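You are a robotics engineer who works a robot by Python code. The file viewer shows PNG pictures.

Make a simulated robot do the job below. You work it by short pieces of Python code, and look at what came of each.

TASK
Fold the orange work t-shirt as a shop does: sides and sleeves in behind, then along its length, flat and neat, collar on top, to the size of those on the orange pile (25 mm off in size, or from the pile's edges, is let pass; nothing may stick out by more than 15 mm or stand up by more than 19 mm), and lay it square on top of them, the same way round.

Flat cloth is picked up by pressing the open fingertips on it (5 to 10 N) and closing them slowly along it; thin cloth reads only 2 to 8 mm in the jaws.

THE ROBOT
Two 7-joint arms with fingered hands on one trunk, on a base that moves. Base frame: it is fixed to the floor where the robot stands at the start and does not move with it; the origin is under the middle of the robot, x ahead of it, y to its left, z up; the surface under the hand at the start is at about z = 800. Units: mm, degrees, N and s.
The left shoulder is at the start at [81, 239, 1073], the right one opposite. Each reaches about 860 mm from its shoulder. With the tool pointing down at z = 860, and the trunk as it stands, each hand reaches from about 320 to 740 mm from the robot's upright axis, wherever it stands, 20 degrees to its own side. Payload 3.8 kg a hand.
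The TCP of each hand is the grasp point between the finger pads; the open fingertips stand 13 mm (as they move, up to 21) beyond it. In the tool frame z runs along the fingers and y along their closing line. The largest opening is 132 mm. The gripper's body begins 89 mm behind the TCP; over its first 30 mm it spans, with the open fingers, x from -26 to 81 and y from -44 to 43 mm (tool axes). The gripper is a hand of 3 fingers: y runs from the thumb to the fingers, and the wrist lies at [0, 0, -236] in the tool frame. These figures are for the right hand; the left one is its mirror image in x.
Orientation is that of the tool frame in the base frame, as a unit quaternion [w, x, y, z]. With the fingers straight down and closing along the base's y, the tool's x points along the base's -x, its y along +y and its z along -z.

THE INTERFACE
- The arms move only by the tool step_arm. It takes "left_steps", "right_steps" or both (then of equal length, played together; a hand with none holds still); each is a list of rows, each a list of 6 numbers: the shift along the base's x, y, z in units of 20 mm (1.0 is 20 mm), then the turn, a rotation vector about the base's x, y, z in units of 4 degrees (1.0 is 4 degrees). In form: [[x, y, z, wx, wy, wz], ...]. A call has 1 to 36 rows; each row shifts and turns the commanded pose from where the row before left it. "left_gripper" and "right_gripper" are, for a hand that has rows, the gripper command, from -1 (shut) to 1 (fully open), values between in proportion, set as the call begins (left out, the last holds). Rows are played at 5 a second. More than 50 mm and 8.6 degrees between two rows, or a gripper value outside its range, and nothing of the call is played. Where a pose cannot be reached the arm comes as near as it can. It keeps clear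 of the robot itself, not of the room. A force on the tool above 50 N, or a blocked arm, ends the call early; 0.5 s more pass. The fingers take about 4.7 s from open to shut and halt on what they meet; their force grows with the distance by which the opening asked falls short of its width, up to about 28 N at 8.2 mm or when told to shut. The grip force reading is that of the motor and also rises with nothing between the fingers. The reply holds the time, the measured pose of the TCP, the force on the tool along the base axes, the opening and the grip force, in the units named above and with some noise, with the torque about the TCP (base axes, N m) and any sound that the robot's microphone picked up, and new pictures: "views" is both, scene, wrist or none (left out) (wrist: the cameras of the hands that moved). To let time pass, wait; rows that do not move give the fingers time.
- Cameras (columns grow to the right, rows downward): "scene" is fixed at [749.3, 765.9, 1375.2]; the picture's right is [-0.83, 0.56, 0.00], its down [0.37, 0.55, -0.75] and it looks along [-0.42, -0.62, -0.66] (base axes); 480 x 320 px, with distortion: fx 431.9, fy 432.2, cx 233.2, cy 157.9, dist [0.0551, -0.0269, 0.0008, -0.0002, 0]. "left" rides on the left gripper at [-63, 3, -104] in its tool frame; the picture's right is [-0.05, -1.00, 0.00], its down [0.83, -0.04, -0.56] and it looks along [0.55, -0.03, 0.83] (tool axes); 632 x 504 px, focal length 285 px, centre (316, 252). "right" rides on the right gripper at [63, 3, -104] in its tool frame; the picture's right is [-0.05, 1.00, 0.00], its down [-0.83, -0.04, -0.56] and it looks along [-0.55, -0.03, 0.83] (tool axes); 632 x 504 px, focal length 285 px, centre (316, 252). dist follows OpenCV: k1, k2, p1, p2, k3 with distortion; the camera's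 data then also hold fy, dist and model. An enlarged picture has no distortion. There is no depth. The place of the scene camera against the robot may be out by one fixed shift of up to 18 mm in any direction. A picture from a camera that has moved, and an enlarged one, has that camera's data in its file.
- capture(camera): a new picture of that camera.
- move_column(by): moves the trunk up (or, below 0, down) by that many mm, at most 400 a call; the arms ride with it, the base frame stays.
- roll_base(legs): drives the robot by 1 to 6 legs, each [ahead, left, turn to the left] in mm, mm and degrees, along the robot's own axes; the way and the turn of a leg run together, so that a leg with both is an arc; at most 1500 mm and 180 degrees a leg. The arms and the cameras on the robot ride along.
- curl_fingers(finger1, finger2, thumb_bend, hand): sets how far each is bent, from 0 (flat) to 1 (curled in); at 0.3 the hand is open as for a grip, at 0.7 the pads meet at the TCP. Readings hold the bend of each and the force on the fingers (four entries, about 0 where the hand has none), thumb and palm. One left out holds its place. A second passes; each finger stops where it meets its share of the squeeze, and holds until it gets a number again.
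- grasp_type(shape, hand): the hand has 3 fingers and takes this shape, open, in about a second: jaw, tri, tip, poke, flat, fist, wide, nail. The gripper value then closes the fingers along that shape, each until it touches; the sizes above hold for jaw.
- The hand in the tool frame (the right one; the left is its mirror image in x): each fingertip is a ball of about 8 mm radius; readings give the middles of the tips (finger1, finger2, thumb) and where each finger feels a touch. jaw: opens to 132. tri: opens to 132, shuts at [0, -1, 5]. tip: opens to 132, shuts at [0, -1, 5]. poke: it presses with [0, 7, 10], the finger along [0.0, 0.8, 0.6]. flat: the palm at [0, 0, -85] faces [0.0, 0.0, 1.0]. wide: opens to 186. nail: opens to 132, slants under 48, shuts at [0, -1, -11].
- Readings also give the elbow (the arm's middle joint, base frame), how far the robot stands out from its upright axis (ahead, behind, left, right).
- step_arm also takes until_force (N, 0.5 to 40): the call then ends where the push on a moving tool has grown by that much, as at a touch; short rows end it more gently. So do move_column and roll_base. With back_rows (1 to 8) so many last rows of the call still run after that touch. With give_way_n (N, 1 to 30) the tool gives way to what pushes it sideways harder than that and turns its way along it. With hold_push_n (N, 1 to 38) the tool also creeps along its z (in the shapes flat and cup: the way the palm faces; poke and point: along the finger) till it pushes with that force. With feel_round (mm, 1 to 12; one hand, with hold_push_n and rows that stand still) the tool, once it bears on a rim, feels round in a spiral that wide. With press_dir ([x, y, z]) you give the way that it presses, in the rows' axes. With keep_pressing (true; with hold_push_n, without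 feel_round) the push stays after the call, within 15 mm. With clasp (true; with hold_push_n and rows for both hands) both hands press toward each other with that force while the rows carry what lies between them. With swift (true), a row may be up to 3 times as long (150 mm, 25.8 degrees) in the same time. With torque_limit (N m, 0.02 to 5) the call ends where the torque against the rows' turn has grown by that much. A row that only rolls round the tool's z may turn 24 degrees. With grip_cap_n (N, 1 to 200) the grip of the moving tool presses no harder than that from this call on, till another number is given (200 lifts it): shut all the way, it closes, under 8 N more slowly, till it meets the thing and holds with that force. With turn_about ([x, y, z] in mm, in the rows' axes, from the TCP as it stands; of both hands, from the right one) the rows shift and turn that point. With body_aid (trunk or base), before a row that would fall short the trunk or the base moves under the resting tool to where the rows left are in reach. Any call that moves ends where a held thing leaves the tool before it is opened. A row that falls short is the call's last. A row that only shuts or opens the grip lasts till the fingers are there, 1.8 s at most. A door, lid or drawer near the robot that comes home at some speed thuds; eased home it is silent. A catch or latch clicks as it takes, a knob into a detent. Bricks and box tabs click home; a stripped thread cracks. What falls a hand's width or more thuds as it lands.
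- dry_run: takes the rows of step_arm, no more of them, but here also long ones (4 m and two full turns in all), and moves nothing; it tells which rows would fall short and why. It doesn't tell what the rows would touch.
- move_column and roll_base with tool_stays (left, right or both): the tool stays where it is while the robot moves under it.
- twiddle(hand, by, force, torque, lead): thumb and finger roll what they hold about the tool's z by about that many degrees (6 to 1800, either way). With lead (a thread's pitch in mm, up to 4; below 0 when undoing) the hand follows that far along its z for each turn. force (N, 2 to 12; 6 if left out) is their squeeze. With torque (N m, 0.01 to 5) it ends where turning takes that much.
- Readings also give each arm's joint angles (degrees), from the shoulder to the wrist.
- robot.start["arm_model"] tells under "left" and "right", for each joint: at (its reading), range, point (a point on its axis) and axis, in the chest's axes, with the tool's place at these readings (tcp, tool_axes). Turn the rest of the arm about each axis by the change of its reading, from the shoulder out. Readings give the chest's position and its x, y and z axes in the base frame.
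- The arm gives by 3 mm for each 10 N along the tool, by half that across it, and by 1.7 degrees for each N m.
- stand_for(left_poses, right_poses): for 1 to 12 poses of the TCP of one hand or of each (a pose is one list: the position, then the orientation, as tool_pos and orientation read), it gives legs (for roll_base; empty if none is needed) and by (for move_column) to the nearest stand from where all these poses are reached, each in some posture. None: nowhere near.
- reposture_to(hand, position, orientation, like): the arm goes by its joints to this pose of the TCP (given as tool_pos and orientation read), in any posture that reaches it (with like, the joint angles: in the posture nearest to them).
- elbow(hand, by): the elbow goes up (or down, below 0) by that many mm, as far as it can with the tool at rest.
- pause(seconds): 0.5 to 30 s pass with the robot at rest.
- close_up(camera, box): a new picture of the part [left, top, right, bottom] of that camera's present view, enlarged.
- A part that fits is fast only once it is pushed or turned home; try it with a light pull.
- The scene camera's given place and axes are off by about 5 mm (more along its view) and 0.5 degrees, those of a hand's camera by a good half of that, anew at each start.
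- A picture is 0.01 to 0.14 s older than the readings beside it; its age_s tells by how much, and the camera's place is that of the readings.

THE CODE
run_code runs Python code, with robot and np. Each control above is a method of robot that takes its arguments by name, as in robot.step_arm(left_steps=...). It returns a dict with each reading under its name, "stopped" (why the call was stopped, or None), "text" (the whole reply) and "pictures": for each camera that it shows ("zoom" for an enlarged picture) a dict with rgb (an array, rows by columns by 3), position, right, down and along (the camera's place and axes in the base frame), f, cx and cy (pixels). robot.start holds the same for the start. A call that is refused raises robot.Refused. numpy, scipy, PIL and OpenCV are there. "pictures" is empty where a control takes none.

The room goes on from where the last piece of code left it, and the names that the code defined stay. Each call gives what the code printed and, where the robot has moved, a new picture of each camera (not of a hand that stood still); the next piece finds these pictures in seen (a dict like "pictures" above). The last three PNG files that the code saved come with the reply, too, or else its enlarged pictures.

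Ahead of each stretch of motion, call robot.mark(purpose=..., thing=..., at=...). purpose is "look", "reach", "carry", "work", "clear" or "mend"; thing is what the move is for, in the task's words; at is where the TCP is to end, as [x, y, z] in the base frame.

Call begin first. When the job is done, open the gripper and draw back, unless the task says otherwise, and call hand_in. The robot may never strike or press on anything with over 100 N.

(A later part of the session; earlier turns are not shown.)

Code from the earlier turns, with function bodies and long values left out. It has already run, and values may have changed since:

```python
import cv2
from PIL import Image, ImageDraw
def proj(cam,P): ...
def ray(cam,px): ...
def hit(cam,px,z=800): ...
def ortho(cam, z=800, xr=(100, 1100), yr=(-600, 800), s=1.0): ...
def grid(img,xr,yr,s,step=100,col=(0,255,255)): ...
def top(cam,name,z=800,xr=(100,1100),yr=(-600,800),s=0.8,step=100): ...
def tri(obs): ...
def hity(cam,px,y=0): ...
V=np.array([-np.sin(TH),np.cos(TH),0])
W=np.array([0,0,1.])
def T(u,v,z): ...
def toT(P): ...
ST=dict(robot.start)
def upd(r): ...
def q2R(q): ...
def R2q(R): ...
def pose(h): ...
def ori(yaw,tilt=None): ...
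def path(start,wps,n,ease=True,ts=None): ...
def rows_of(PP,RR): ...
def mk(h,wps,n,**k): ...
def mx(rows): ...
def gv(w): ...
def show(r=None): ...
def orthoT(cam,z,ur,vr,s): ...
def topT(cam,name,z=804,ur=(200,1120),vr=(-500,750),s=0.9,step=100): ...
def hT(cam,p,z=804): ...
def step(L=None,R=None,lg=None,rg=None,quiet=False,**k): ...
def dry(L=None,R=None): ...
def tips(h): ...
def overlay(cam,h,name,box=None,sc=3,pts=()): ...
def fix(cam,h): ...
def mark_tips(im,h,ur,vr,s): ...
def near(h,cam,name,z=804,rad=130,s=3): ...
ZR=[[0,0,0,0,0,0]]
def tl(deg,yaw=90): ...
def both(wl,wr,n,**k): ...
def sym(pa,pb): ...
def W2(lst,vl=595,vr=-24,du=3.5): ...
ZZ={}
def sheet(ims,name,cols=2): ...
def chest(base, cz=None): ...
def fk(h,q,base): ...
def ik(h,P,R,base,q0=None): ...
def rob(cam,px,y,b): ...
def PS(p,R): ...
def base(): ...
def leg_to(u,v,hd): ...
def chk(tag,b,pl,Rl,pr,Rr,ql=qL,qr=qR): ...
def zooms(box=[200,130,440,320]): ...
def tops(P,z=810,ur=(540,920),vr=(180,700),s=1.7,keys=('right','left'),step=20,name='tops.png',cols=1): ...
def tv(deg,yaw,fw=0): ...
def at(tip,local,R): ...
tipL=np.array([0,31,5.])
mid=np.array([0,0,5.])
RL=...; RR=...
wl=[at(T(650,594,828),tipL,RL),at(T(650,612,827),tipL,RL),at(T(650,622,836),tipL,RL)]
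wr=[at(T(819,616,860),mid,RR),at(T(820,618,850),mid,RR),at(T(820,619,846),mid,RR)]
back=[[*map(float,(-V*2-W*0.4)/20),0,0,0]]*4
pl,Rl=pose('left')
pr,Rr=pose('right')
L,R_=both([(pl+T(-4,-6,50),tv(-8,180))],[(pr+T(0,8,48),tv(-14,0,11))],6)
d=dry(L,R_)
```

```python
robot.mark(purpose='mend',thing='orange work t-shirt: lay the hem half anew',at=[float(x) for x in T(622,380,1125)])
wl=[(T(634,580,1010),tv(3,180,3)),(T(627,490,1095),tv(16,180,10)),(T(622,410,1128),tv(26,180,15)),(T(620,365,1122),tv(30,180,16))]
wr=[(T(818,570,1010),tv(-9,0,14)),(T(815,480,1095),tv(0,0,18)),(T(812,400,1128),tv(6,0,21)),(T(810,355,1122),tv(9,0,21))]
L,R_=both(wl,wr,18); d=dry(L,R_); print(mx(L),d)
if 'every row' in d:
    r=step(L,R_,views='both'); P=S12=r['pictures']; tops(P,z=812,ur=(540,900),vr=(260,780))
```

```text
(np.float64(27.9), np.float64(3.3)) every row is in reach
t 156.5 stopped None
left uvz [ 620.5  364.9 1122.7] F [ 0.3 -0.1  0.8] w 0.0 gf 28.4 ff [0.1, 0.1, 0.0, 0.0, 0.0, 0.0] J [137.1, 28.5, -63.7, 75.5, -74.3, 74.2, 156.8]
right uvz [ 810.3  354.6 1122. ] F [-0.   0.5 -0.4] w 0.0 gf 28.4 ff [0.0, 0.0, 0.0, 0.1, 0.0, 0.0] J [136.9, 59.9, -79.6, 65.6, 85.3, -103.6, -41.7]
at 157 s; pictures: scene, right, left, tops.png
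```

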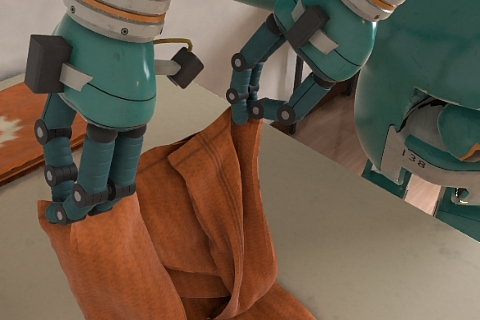

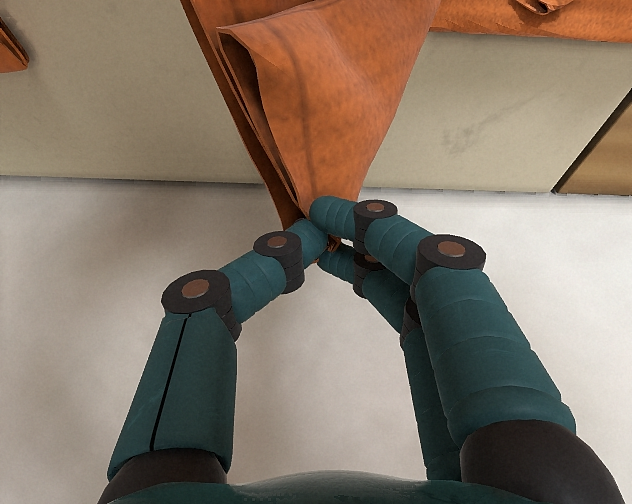

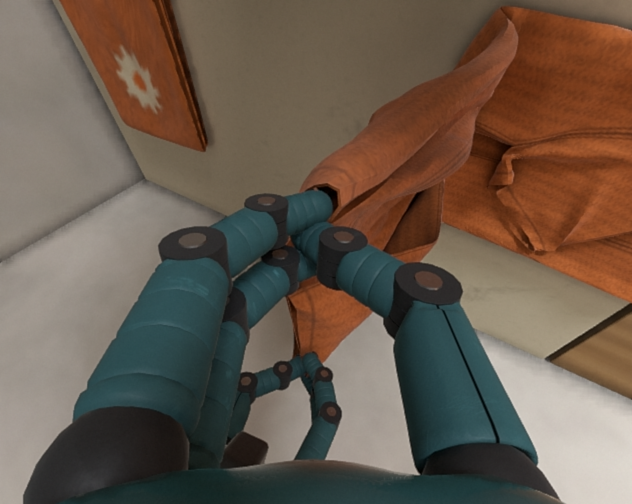

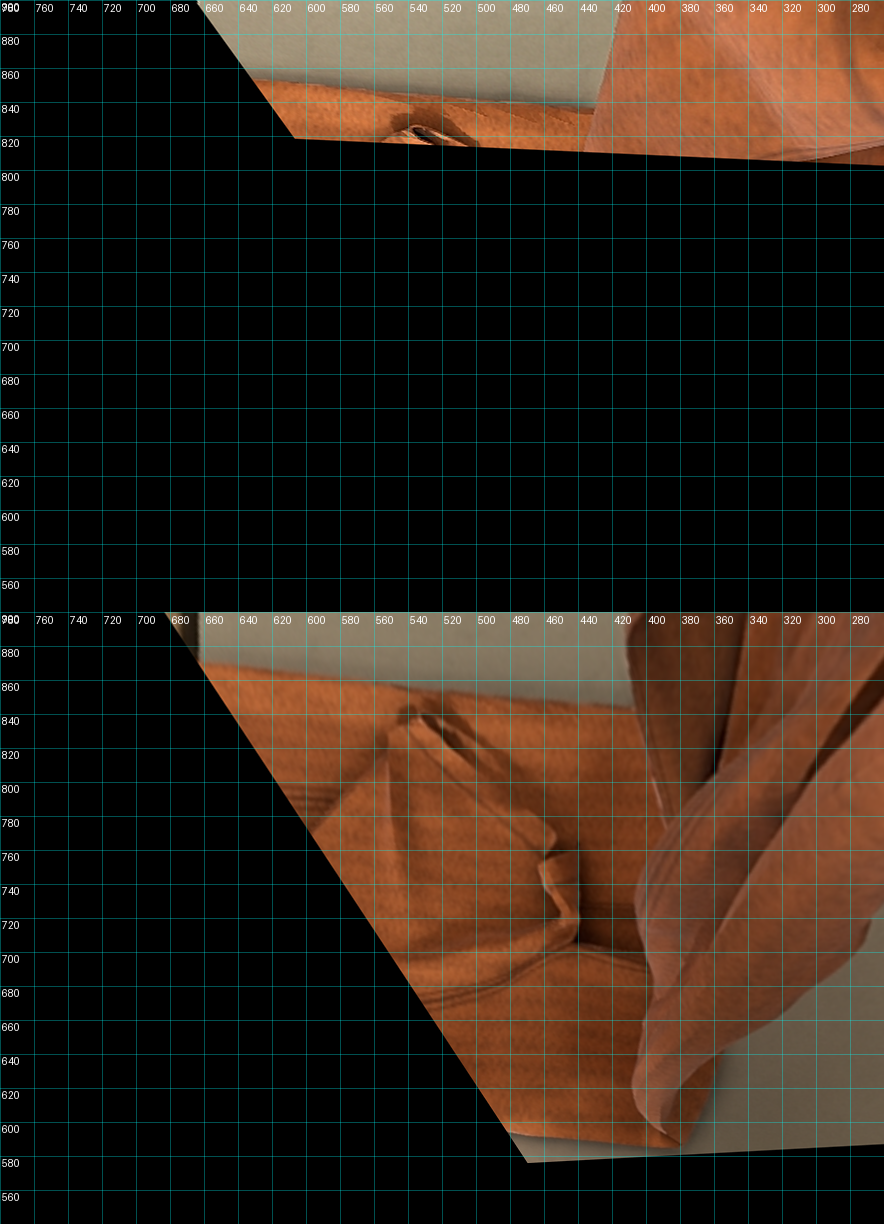

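```python
a=robot.close_up(camera='scene',box=[20,90,340,320])['pictures']['zoom']
b=robot.close_up(camera='left',box=[270,0,632,380])['pictures']['zoom']
sheet([cv2.resize(a['rgb'],(756,504),interpolation=cv2.INTER_CUBIC),b['rgb']],'s1.png')
cl=S12['left']
print('armpit',hT(cl,(511,146),820),'near kink',hT(cl,(503,7),808),'sleeve tip',hT(cl,(537,254),825))
print('tri armpit',tri([(cl,(511,146)),(S12['scene'],(270,330))]))
```

```text
armpit [703. 442. 820.] near kink [587. 381. 808.] sleeve tip [833. 535. 825.]
tri armpit (array([574.2, 567.4, 876.4]), [10.8, 10.8])
at 157 s; pictures: s1.png
```

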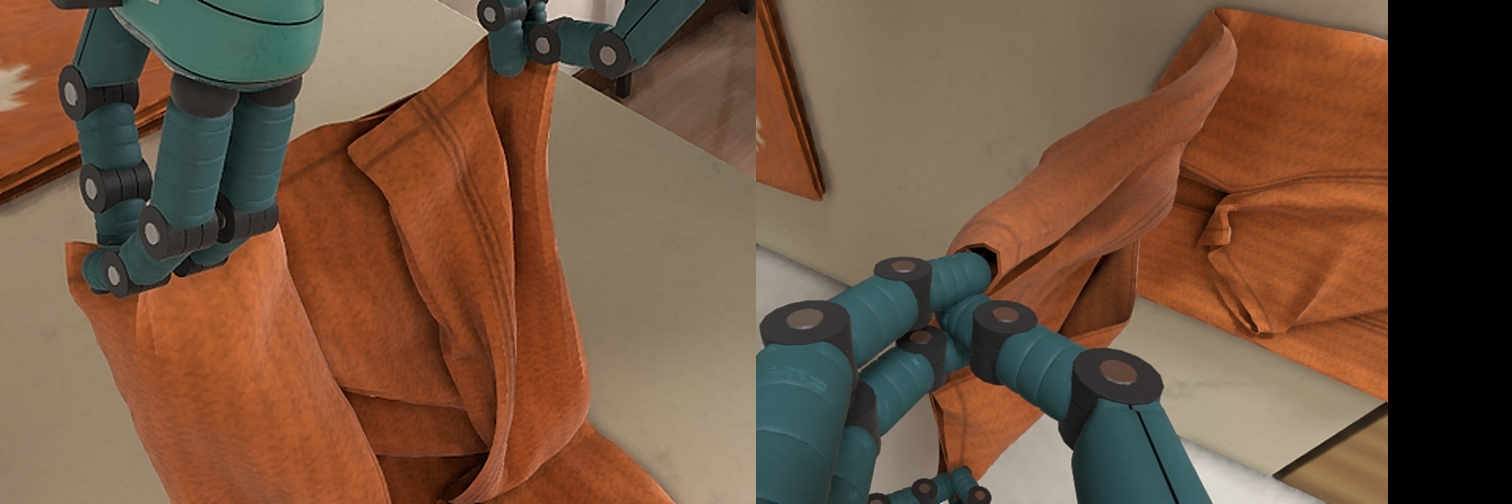

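```python
def LR(v,z,tL,fL,tR,fR,sp=1.0):
    uc=715+0.085*(v-400)
    return (T(uc-101,v+8,z),tv(tL,180,fL)),(T(uc+101,v-8,z),tv(tR,0,fR))
w=[LR(415,1118,26,14,4,21),LR(485,1072,22,11,-4,18)]
L,R_=both([a for a,b in w],[b for a,b in w],10); d=dry(L,R_); print(mx(L),d)
for b in [(106,590,16)]:
    chk('mid',b,*w[-1][0],*w[-1][1],ST['left_joint angles'],ST['right_joint angles'])
    e=LR(692,845,15,0,5,8); chk('end',b,*e[0],*e[1],ST['left_joint angles'],ST['right_joint angles'])
if 'every row' in d:
    r=step(L,R_,views='both'); P=r['pictures']; tops(P,z=815,ur=(540,900),vr=(280,780))
```

```text
(np.float64(17.3), np.float64(1.3)) every row is in reach
mid (106, 590, 16) 
  L 0.0 [138.  19. -68.  65. -74.  79. 155.] [ 429.  829. 1209.] 
  R 0.0 [127.  70. -75.  71.  93. -93. -45.] [ 538.  274. 1197.]
end (106, 590, 16) 
  L 0.0 [113.  37. -78.  79. -78.  75. 138.] [ 424.  969. 1090.] 
  R 9.7 [118.  16. -85.  11.  92. -83. -54.] [ 538.  550. 1082.]
t 159.9 stopped None
left uvz [ 620.9  492.4 1071.6] F [ 0.1 -0.2  1. ] w 0.0 gf 28.2 ff [0.0, 0.1, 0.0, 0.0, 0.0, 0.1] J [129.9, 41.9, -65.1, 84.0, -71.9, 81.9, 149.0]
right uvz [ 823.1  476.6 1071.5] F [-0.1 -0.2 -0.5] w 0.0 gf 28.4 ff [0.1, 0.0, 0.0, 0.0, 0.1, 0.0] J [131.4, 46.5, -75.1, 52.8, 89.3, -93.5, -38.5]
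at 160 s; pictures: scene, right, left, tops.png
```

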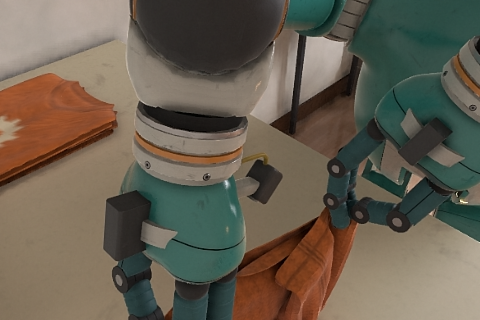

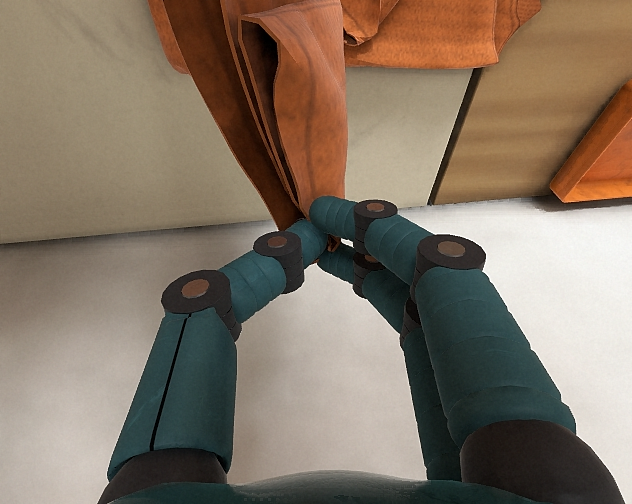

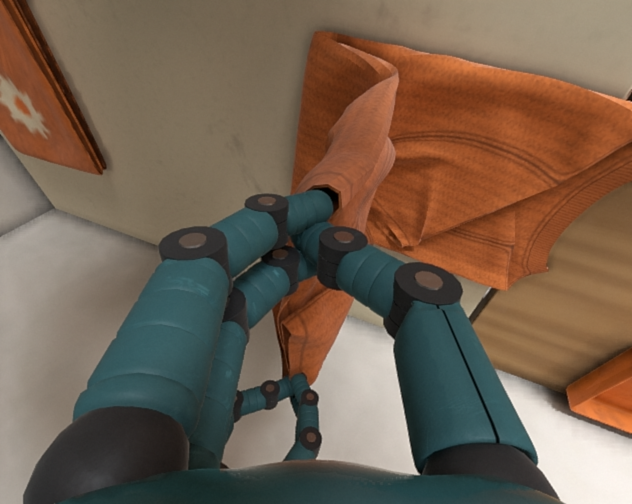

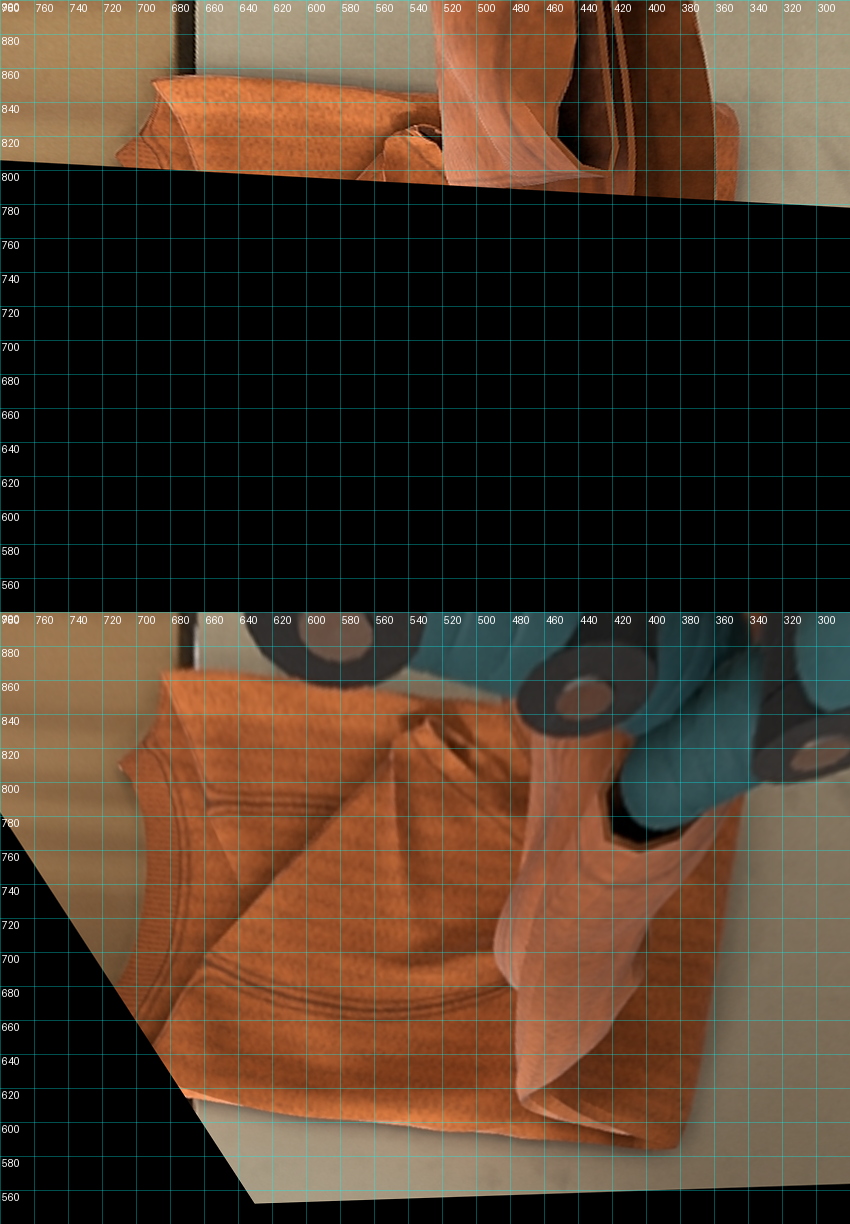

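```python
r=robot.roll_base(legs=[leg_to(108,605,17)],tool_stays='both'); show(r); print(base())
def LR(v,z,tL,fL,tR,fR,sp=101):
    uc=715+0.095*(v-400)
    return (T(uc-sp,v+12,z),tv(tL,180,fL)),(T(uc+sp,v-12,z),tv(tR,0,fR))
w=[LR(550,1015,20,6,0,14),LR(612,945,18,2,2,11),LR(655,885,16,0,2,9)]
L,R_=both([a for a,b in w],[b for a,b in w],16); d=dry(L,R_); print(mx(L),d)
if 'every row' in d:
    r=step(L,R_,views='both'); P=r['pictures']; tops(P,z=820,ur=(540,900),vr=(300,800))
```

```text
t 164.7 stopped None
left uvz [ 622.   490.5 1071.6] F [ 0.3 -0.1  0.8] w 0.0 gf 28.4 ff [0.0, 0.0, 0.0, 0.0, 0.0, 0.0] J [139.6, 14.9, -67.8, 62.0, -74.2, 78.8, 153.8]
right uvz [ 824.3  473.7 1071.8] F [-0.1 -0.1 -0.7] w 0.0 gf 28.0 ff [0.1, 0.0, 0.0, 0.1, 0.0, 0.0] J [126.4, 74.1, -73.7, 72.7, 93.0, -93.7, -45.1]
(np.float64(113.2), np.float64(601.6), 17.1)
(np.float64(20.7), np.float64(1.2)) every row is in reach
t 168.9 stopped None
left uvz [637.5 666.9 885.1] F [ 0.1 -0.2  0.7] w 0.0 gf 27.7 ff [0.0, 0.1, 0.0, 0.0, 0.1, 0.1] J [116.9, 31.3, -75.7, 75.4, -76.5, 77.4, 141.5]
right uvz [839.7 642.8 885.1] F [ 0.  -0.3 -0.5] w 0.0 gf 27.6 ff [0.0, 0.0, 0.1, 0.1, 0.0, 0.0] J [115.2, 39.0, -77.5, 44.5, 86.6, -86.7, -42.2]
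at 169 s; pictures: scene, right, left, tops.png
```

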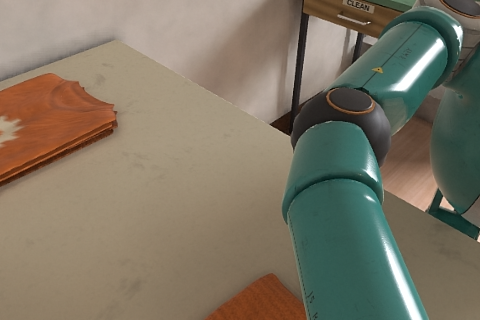

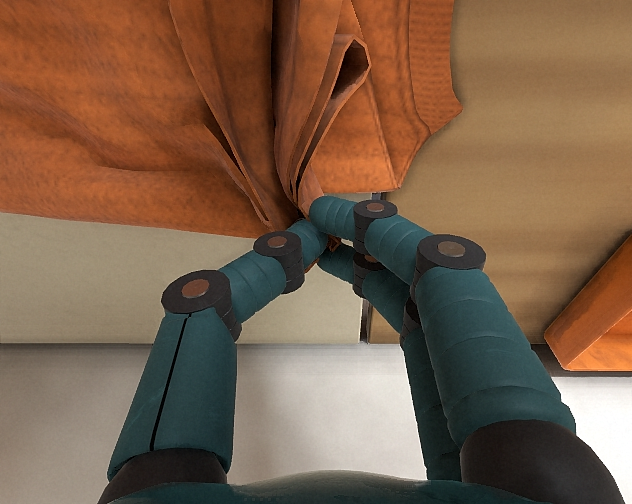

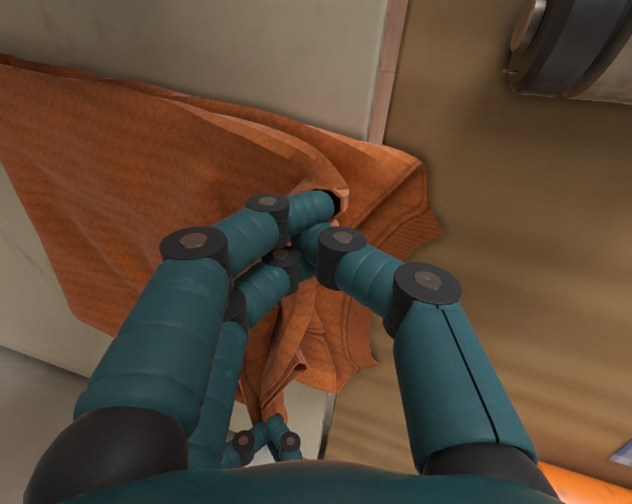

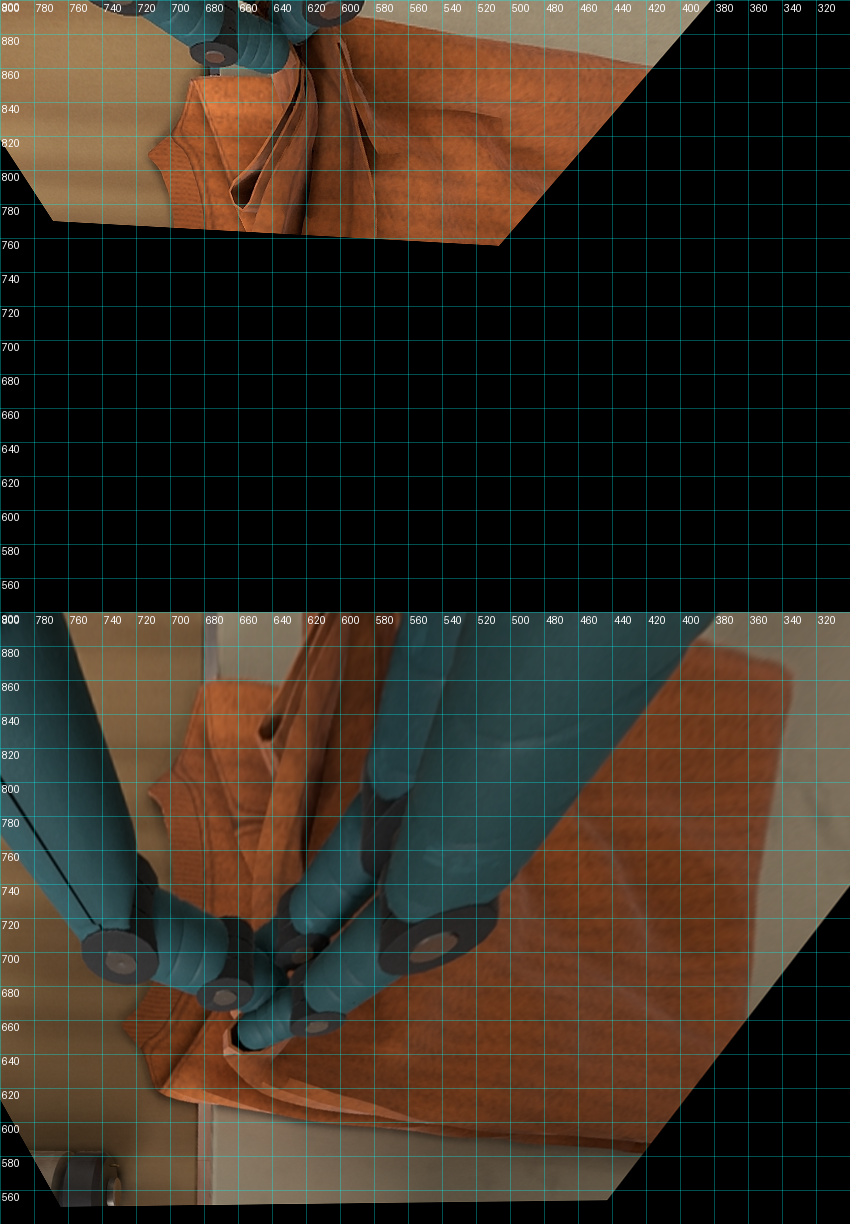

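```python
w=[LR(668,862,20,0,5,9,sp=103),LR(677,843,24,0,6,9,sp=104)]
L,R_=both([a for a,b in w],[b for a,b in w],6); d=dry(L,R_); print(mx(L),d)
if 'every row' in d:
    r=step(L,R_,until_force=4)
    robot.mark(purpose='clear',thing='orange work t-shirt: hem',at=[float(x) for x in T(640,700,900)])
    fw=[[*map(float,(V*2)/20),0,0,0]]*5
    L,R_=fw+ZR*2,fw+ZR*2
    print(dry(L,R_))
    r=step(L,R_,lg=28,rg=28); zooms([150,60,480,400])
```

```text
(np.float64(10.0), np.float64(1.8)) every row is in reach
t 173.0 stopped None
left uvz [637.4 688.1 844.1] F [-0.1  0.   0.7] w 0.0 gf 28.1 ff [0.0, 0.1, 0.1, 0.0, 0.1, 0.0] J [108.6, 36.0, -73.9, 78.2, -76.0, 70.7, 135.4]
right uvz [845.7 664.9 843.3] F [ 0.2 -0.5  0.1] w 0.0 gf 27.9 ff [0.0, 0.0, 0.0, 0.0, 0.0, 0.1] J [114.2, 27.0, -79.2, 27.4, 83.5, -84.9, -47.7]
every row is in reach
t 175.2 stopped None
left uvz [637.6 698.7 843.8] F [ 0.  -0.3  0.8] w 29.6 gf 0.1 ff [0.0, 0.0, 0.0, 0.0, 0.1, 0.1] J [108.2, 37.3, -73.7, 78.5, -75.7, 71.1, 134.4]
right uvz [845.8 675.6 843. ] F [-0.  -0.1 -0.2] w 27.9 gf 0.1 ff [0.0, 0.0, 0.0, 0.0, 0.1, 0.0] J [115.0, 22.5, -78.9, 19.6, 83.5, -84.5, -50.9]
at 175 s; pictures: scene, right, left, s1.png
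```

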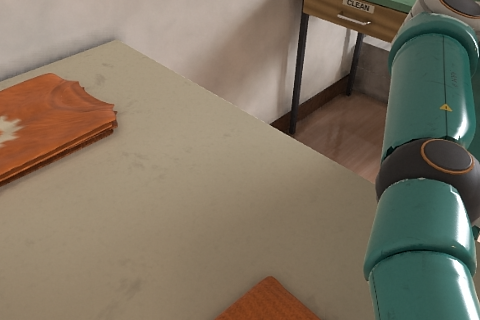

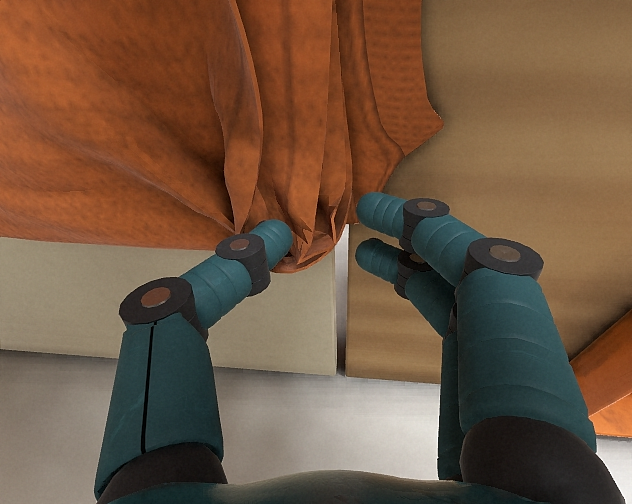

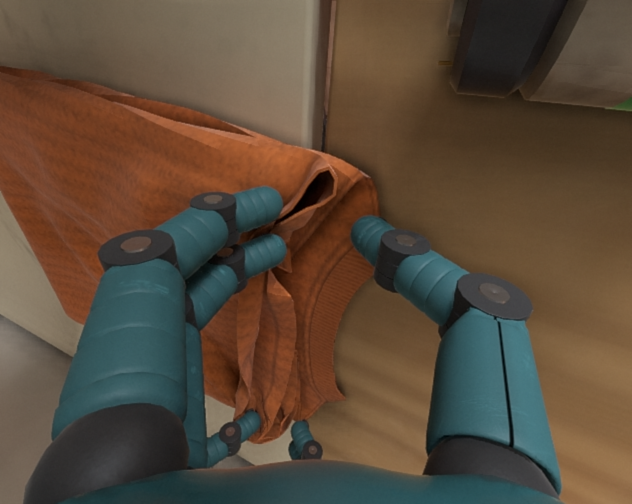

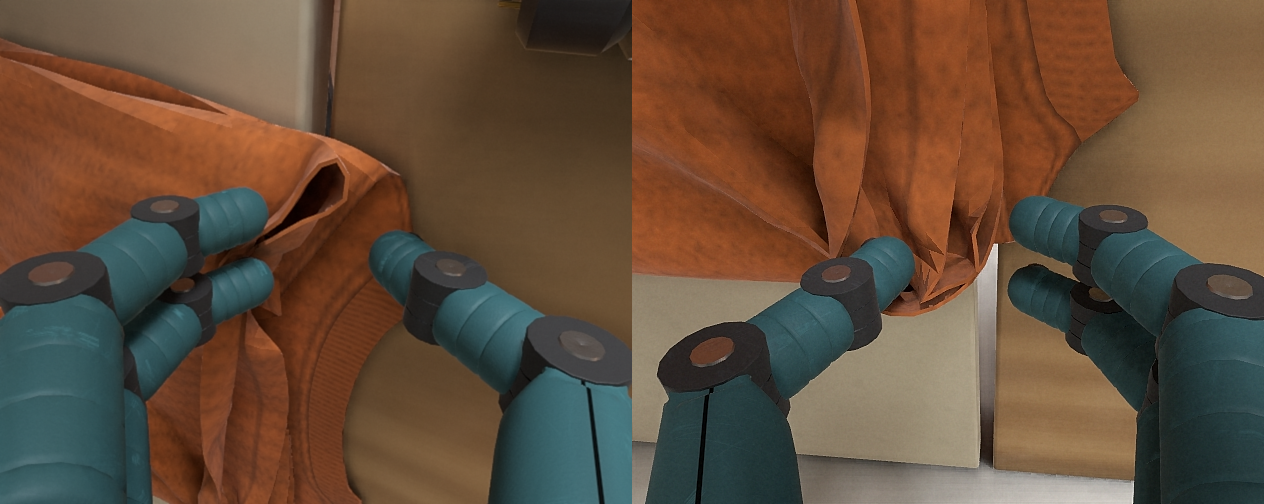

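```python
pl,Rl=pose('left'); pr,Rr=pose('right')
wl=[(pl+T(0,10,35),Rl),(T(640,670,950),tv(14,180)),(T(645,560,1020),tv(4,180))]
wr=[(pr+T(-2,4,35),tv(3,0,10)),(T(825,640,950),tv(0,0,8)),(T(800,540,1020),tv(0,0,3))]
L,R_=both(wl,wr,14); d=dry(L,R_); print(mx(L),d)
if 'every row' in d:
    r=step(L,R_,views='both'); P=S13=r['pictures']; tops(P,z=825,ur=(540,900),vr=(300,800)); zooms([60,0,520,370]); ZB=dict(left=ZZ['left'],right=fix(ZZ['right'],'right'))
```

```text
(np.float64(23.4), np.float64(2.6)) every row is in reach
t 178.5 stopped None
left uvz [ 645.2  560.1 1020.1] F [-0.4  0.3  0.6] w 29.0 gf 0.1 ff [0.0, 0.1, 0.1, 0.1, 0.0, 0.0] J [139.9, 4.2, -75.3, 35.4, -71.8, 97.6, 136.8]
right uvz [ 799.7  539.9 1020.2] F [0.  0.1 0. ] w 27.9 gf 0.0 ff [0.0, 0.0, 0.1, 0.1, 0.0, 0.0] J [121.4, 58.8, -70.2, 59.8, 94.4, -103.6, -43.9]
at 178 s; pictures: scene, right, left, tops.png, s1.png
```

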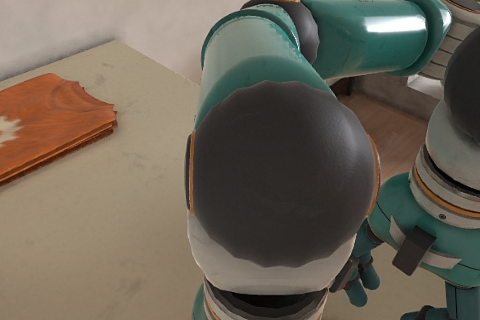

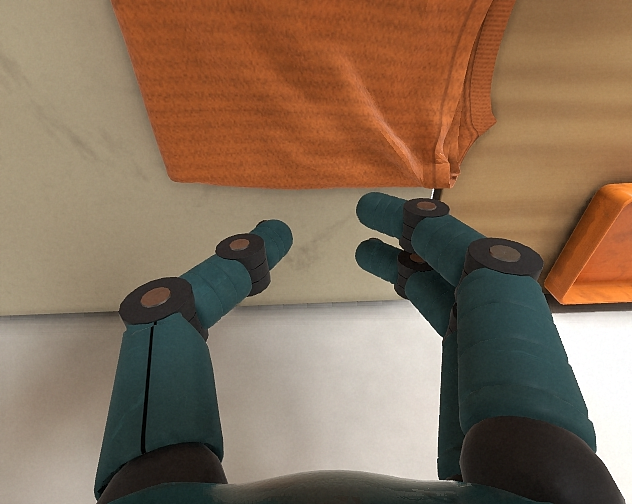

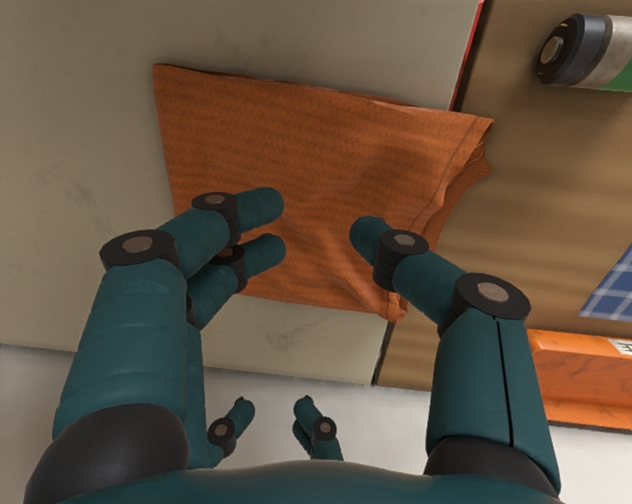

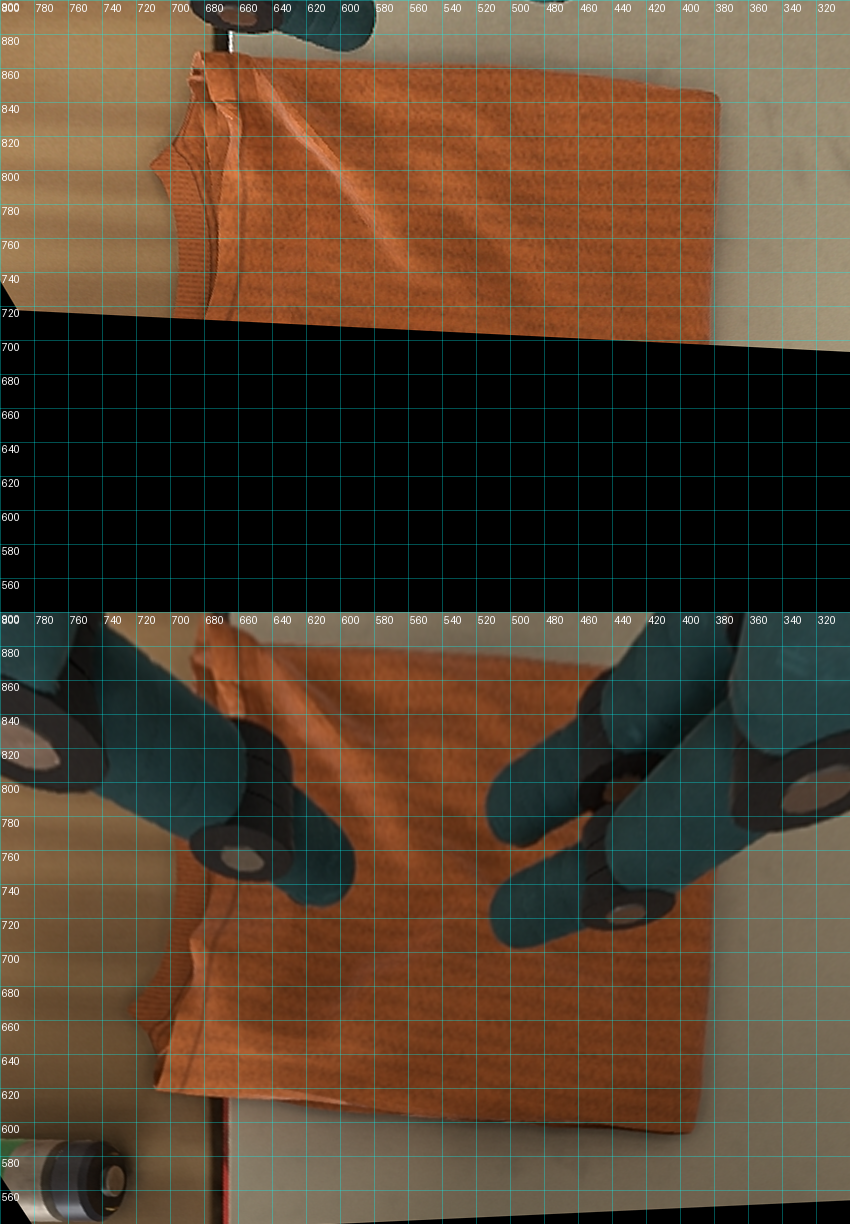

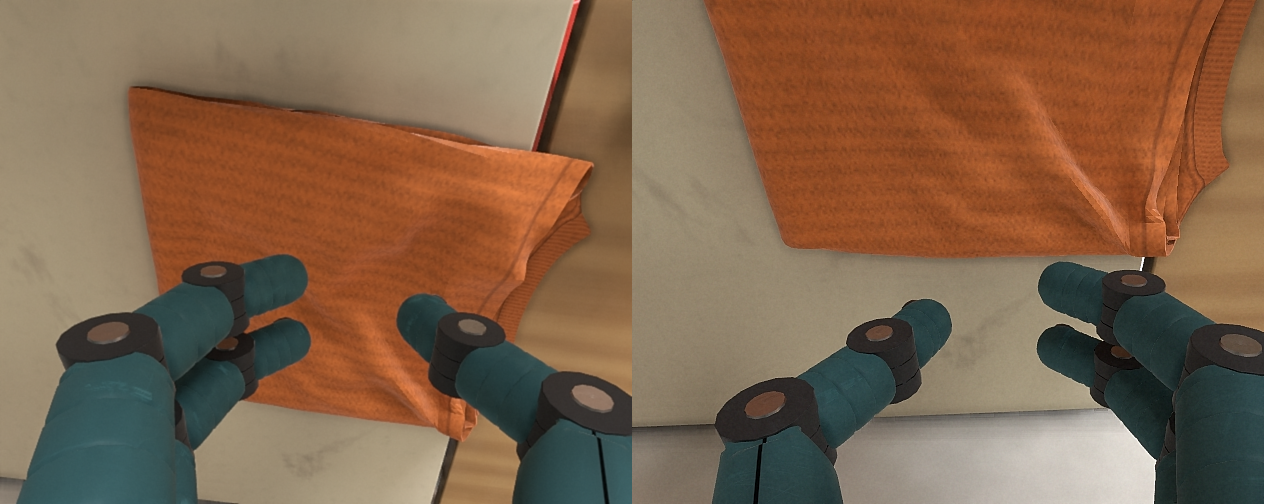

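```python
robot.mark(purpose='reach',thing='folded t-shirt: its folded end',at=[float(x) for x in T(634,410,825)])
r=robot.roll_base(legs=[leg_to(110,468,17)]); show(r); print(base()); S14=dict(left=r['pictures'].get('left'),right=r['pictures'].get('right'))
print(r['pictures'].keys())
YK=-3.5
wl=[(T(634,408,868),tv(-8,180+YK))]; wr=[(T(800,398,868),tv(-8,YK))]
L,R_=both(wl,wr,9); d=dry(L,R_); print(mx(L),d)
for t in (-10,30):
    chk('t%d'%t,base(),T(634,412,822),tv(t,180+YK),T(800,402,822),tv(t,YK),ST['left_joint angles'],ST['right_joint angles'])
```

```text
t 180.7 stopped None
left uvz [ 641.3  424.4 1019.9] F [-0.3  0.2  0.5] w 29.0 gf 0.0 ff [0.1, 0.0, 0.0, 0.0, 0.0, 0.0] J [139.9, 4.3, -75.3, 35.5, -71.8, 97.5, 136.8]
right uvz [ 795.6  403.7 1020. ] F [ 0.   0.2 -0.3] w 27.9 gf 0.1 ff [0.1, 0.0, 0.1, 0.0, 0.0, 0.0] J [121.5, 58.7, -70.2, 59.7, 94.3, -103.7, -43.9]
(np.float64(108.6), np.float64(472.1), 16.6)
dict_keys(['scene'])
(np.float64(21.6), np.float64(1.8)) every row is in reach
t-10 (np.float64(108.6), np.float64(472.1), 16.6) 
  L 0.0 [127. -13. -88.  27. -82.  90. 135.] [ 415.  572. 1083.] 
  R 0.0 [ 99.  62. -69.  68.  97. -80. -42.] [ 569.  172. 1070.]
t30 (np.float64(108.6), np.float64(472.1), 16.6) 
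  L 0.0 [109.  19. -74.  69. -79.  63. 138.] [ 446.  762. 1043.] 
  R 0.0 [ 111.   37.  -87.   45.   79. -102.  -39.] [ 581.  322. 1074.]
at 181 s; pictures: scene, right, left
```

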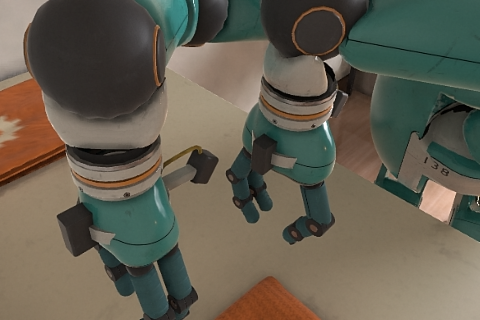

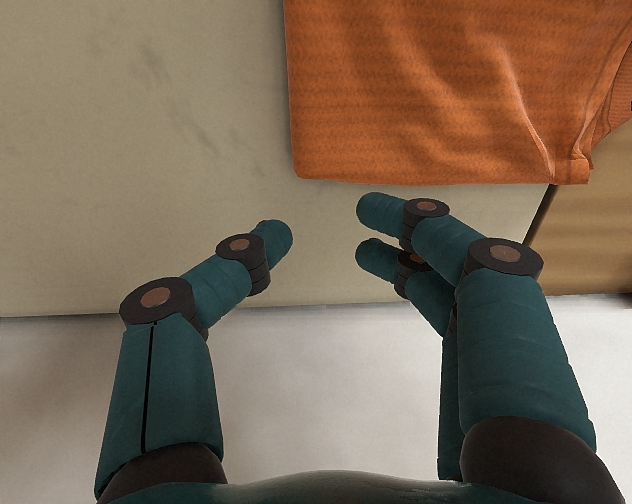

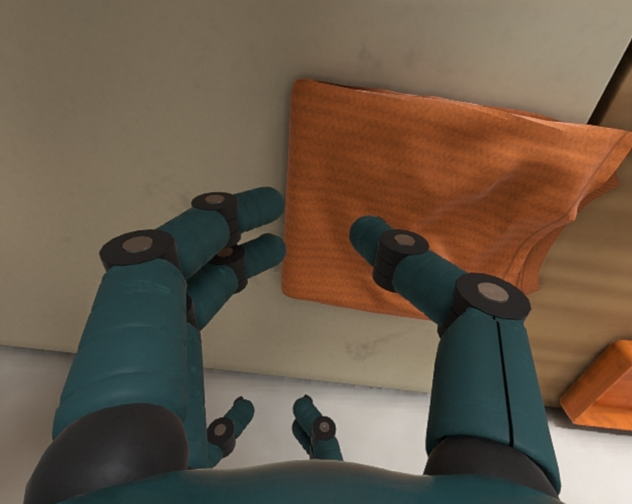

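```python
S14=dict(seen)
def hmap(cams,ur,vr,zs,s=1.0,win=21):
    best=None; sc=[]
    for z in zs:
        ims=[]; ok=None
        for c in cams:
            o=orthoT(c,z,ur,vr,s).astype(np.float32)
            m=(o[...,0]>o[...,2]*1.05)&(o.sum(-1)>30); ok=m if ok is None else ok&m
            g=np.log(o[...,0]+o[...,1]+10); g=cv2.GaussianBlur(g,(0,0),0.9*s)-cv2.GaussianBlur(g,(0,0),4*s); ims.append(np.clip(g,-0.04,0.04))
        a,b=ims; f=lambda x: cv2.GaussianBlur(x*ok,(0,0),win*s/3)
        sc.append(np.where(ok,f(a*b)/np.sqrt(f(a*a)*f(b*b)+1e-12),-1))
    sc=np.array(sc); return np.array(zs)[sc.argmax(0)],sc.max(0)
def hshow(H,Q,ur,vr,s,lo,hi,step=25,qmin=0.45):
    im=cv2.applyColorMap(np.clip((H-lo)/(hi-lo)*255,0,255).astype(np.uint8),cv2.COLORMAP_TURBO)[...,::-1].copy(); im[Q<qmin]=40
    k=2; im=Image.fromarray(im).resize((im.shape[1]*k,im.shape[0]*k),Image.NEAREST); im=grid(np.array(im),ur,vr,s*k,50); d=ImageDraw.Draw(im)
    for i in range(step//2,H.shape[0],int(step*s)):
        for j in range(step//2,H.shape[1],int(step*s)):
            if Q[i,j]>=qmin: d.text((j*k-6,i*k-5),str(int(H[i,j]-800)),fill=(0,0,0))
    return np.array(im)
ur=(570,890); vr=(350,760); zs=np.arange(790,870,1.0)
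ims=[]
for h in('right','left'):
    H,Q=hmap([fix(S13[h],h),fix(S14[h],h)],ur,vr,zs); ims.append(hshow(H,Q,ur,vr,1,800,855))
sheet(ims,'hm.png',cols=1)
```

```text
at 181 s; pictures: hm.png
```

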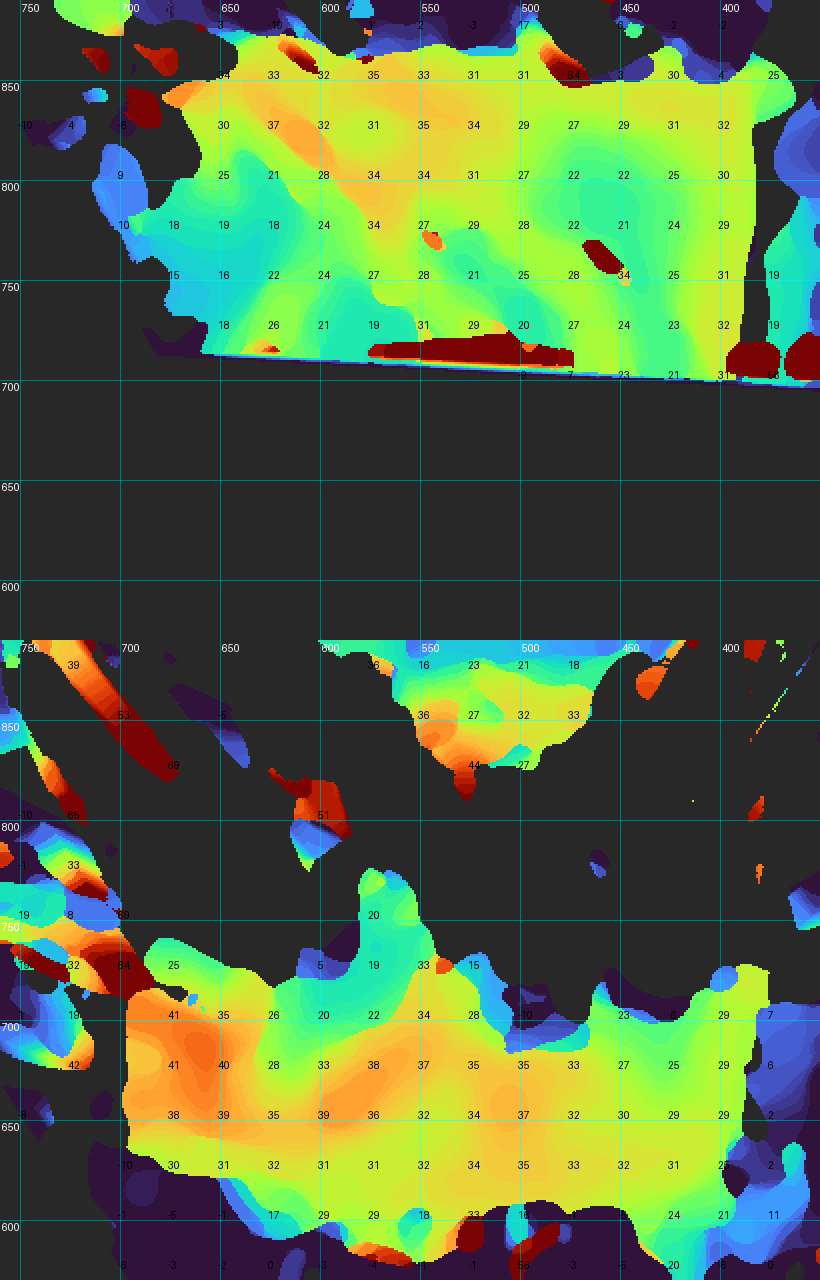

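```python
for h in('left','right'):
    c=fix(S14[h],h); print(h,[hT(c,p,816) for p in ([(292,100),(287,170),(281,280)] if h=='left' else [(284,10),(289,90),(292,165)])])
wl=[(T(635,410,900),tv(-7,180+YK)),(T(634,410,846),tv(-10,180+YK))]; wr=[(T(799,400,900),tv(-7,YK)),(T(800,400,846),tv(-10,YK))]
L,R_=both(wl,wr,10); d=dry(L,R_); print(mx(L),d)
if 'every row' in d:
    r=step(L,R_,lg=50,rg=50,views='wrist'); P=r['pictures']
    near('left',P['left'],'nl.png',z=816,rad=90); near('right',P['right'],'nr.png',z=816,rad=90)
```

```text
left [array([612., 384., 816.]), array([681., 379., 816.]), array([839., 370., 816.])]
right [array([705., 379., 816.]), array([762., 377., 816.]), array([834., 373., 816.])]
(np.float64(22.1), np.float64(2.1)) every row is in reach
t 183.3 stopped None
left uvz [633.4 409.9 846. ] F [-0.4  0.1  0.3] w 50.2 gf 0.1 ff [0.0, 0.0, 0.1, 0.1, 0.1, 0.0] J [128.8, -13.6, -87.7, 23.2, -80.8, 92.3, 132.9]
right uvz [799.9 399.7 845.5] F [ 0.1 -0.3 -0.1] w 49.6 gf 0.1 ff [0.0, 0.0, 0.1, 0.0, 0.0, 0.0] J [100.3, 61.7, -67.4, 66.5, 96.8, -82.8, -43.0]
at 183 s; pictures: scene, right, left, nl.png, nr.png
```

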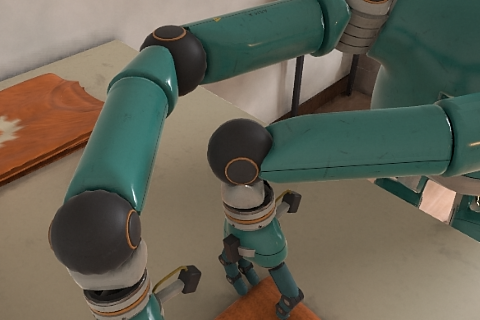

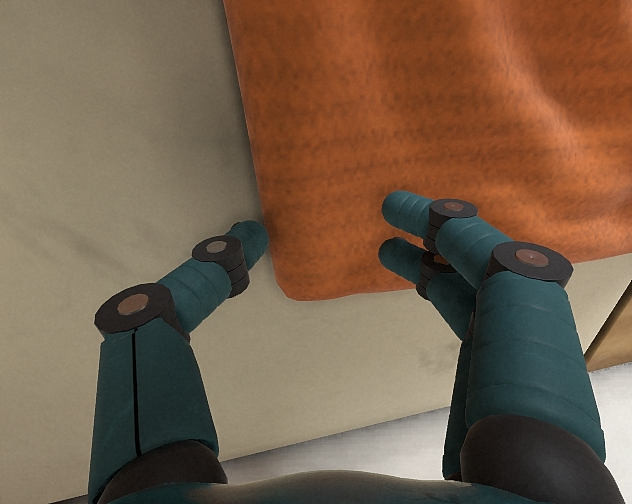

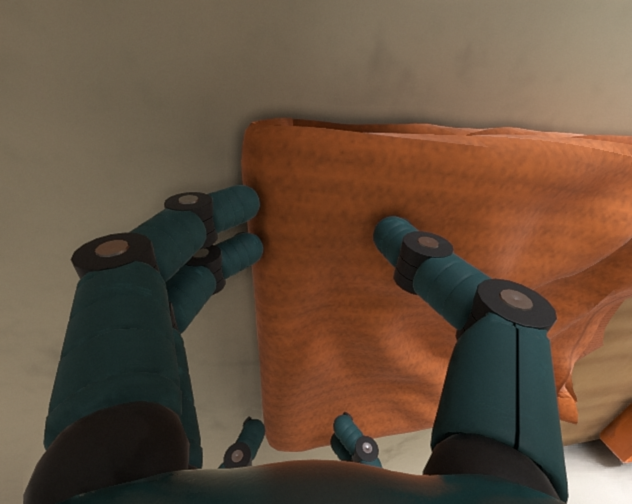

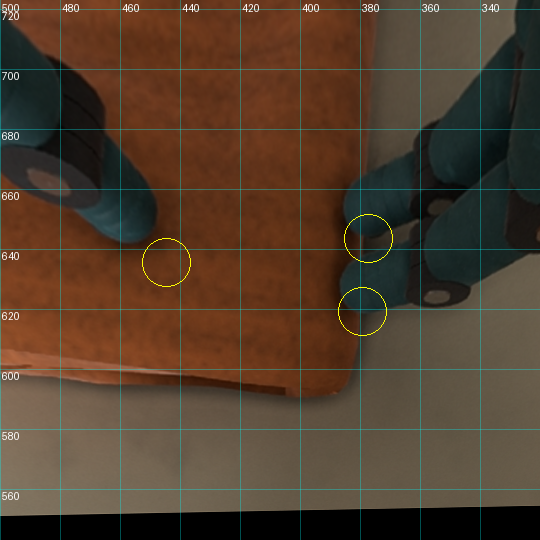

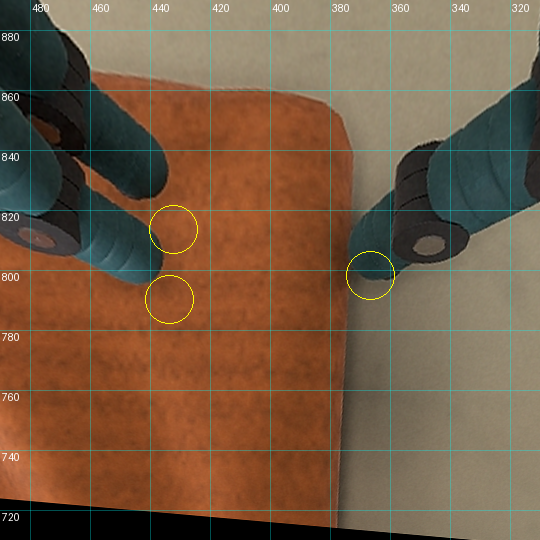

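```python
wl=[(T(634,400,836),tv(-10,180+YK)),(T(634,399,821),tv(-10,180+YK))]; wr=[(T(801,395,836),tv(-10,YK)),(T(801,394,821),tv(-10,YK))]
L,R_=both(wl,wr,6); d=dry(L,R_); print(mx(L),d)
if 'every row' in d:
    r=step(L,R_,until_force=4); zooms([170,90,470,330])
    for h in('left','right'): print(h,[toT(t).round() for t in tips(h)])
```

```text
(np.float64(5.6), np.float64(0.1)) left hand would fall short: row 3 (row 3: the arm is stretched; short by 6.0 mm and 0.0 degrees; the last pose is in reach with the trunk moved by -50.0 mm; with body_aid the robot looks for a place from which the rows are in reach)
at 183 s; pictures: scene
```

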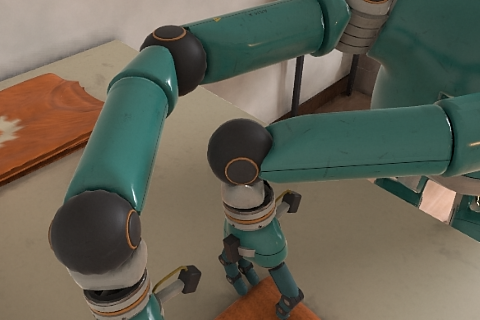

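```python
wl=[(T(634,401,836),tv(-9,180+YK,3)),(T(634,399,821),tv(-9,180+YK,3))]; wr=[(T(801,395,836),tv(-10,YK)),(T(801,394,821),tv(-10,YK))]
L,R_=both(wl,wr,6); d=dry(L,R_); print(mx(L),d)
if 'every row' in d:
    r=step(L,R_,until_force=4); zooms([170,90,470,330])
    for h in('left','right'): print(h,[toT(t).round() for t in tips(h)])
```

```text
(np.float64(5.8), np.float64(1.2)) every row is in reach
t 185.2 stopped None
left uvz [634.1 399.1 821.7] F [-0.3  0.2  2.9] w 50.2 gf 0.0 ff [1.5, 0.0, 0.0, 0.0, 0.0, 0.0] J [126.7, -12.7, -89.0, 28.5, -82.5, 87.3, 136.7]
right uvz [801.2 394.1 821.7] F [ 0.4 -0.3  0.6] w 49.8 gf 0.1 ff [0.1, 0.0, 0.0, 0.0, 0.1, 0.0] J [97.8, 61.4, -67.4, 66.2, 95.9, -80.5, -43.9]
left [array([620., 368., 811.]), array([644., 366., 812.]), array([636., 434., 823.])]
right [array([791., 428., 823.]), array([815., 427., 822.]), array([799., 361., 811.])]
at 185 s; pictures: scene, right, left, s1.png
```

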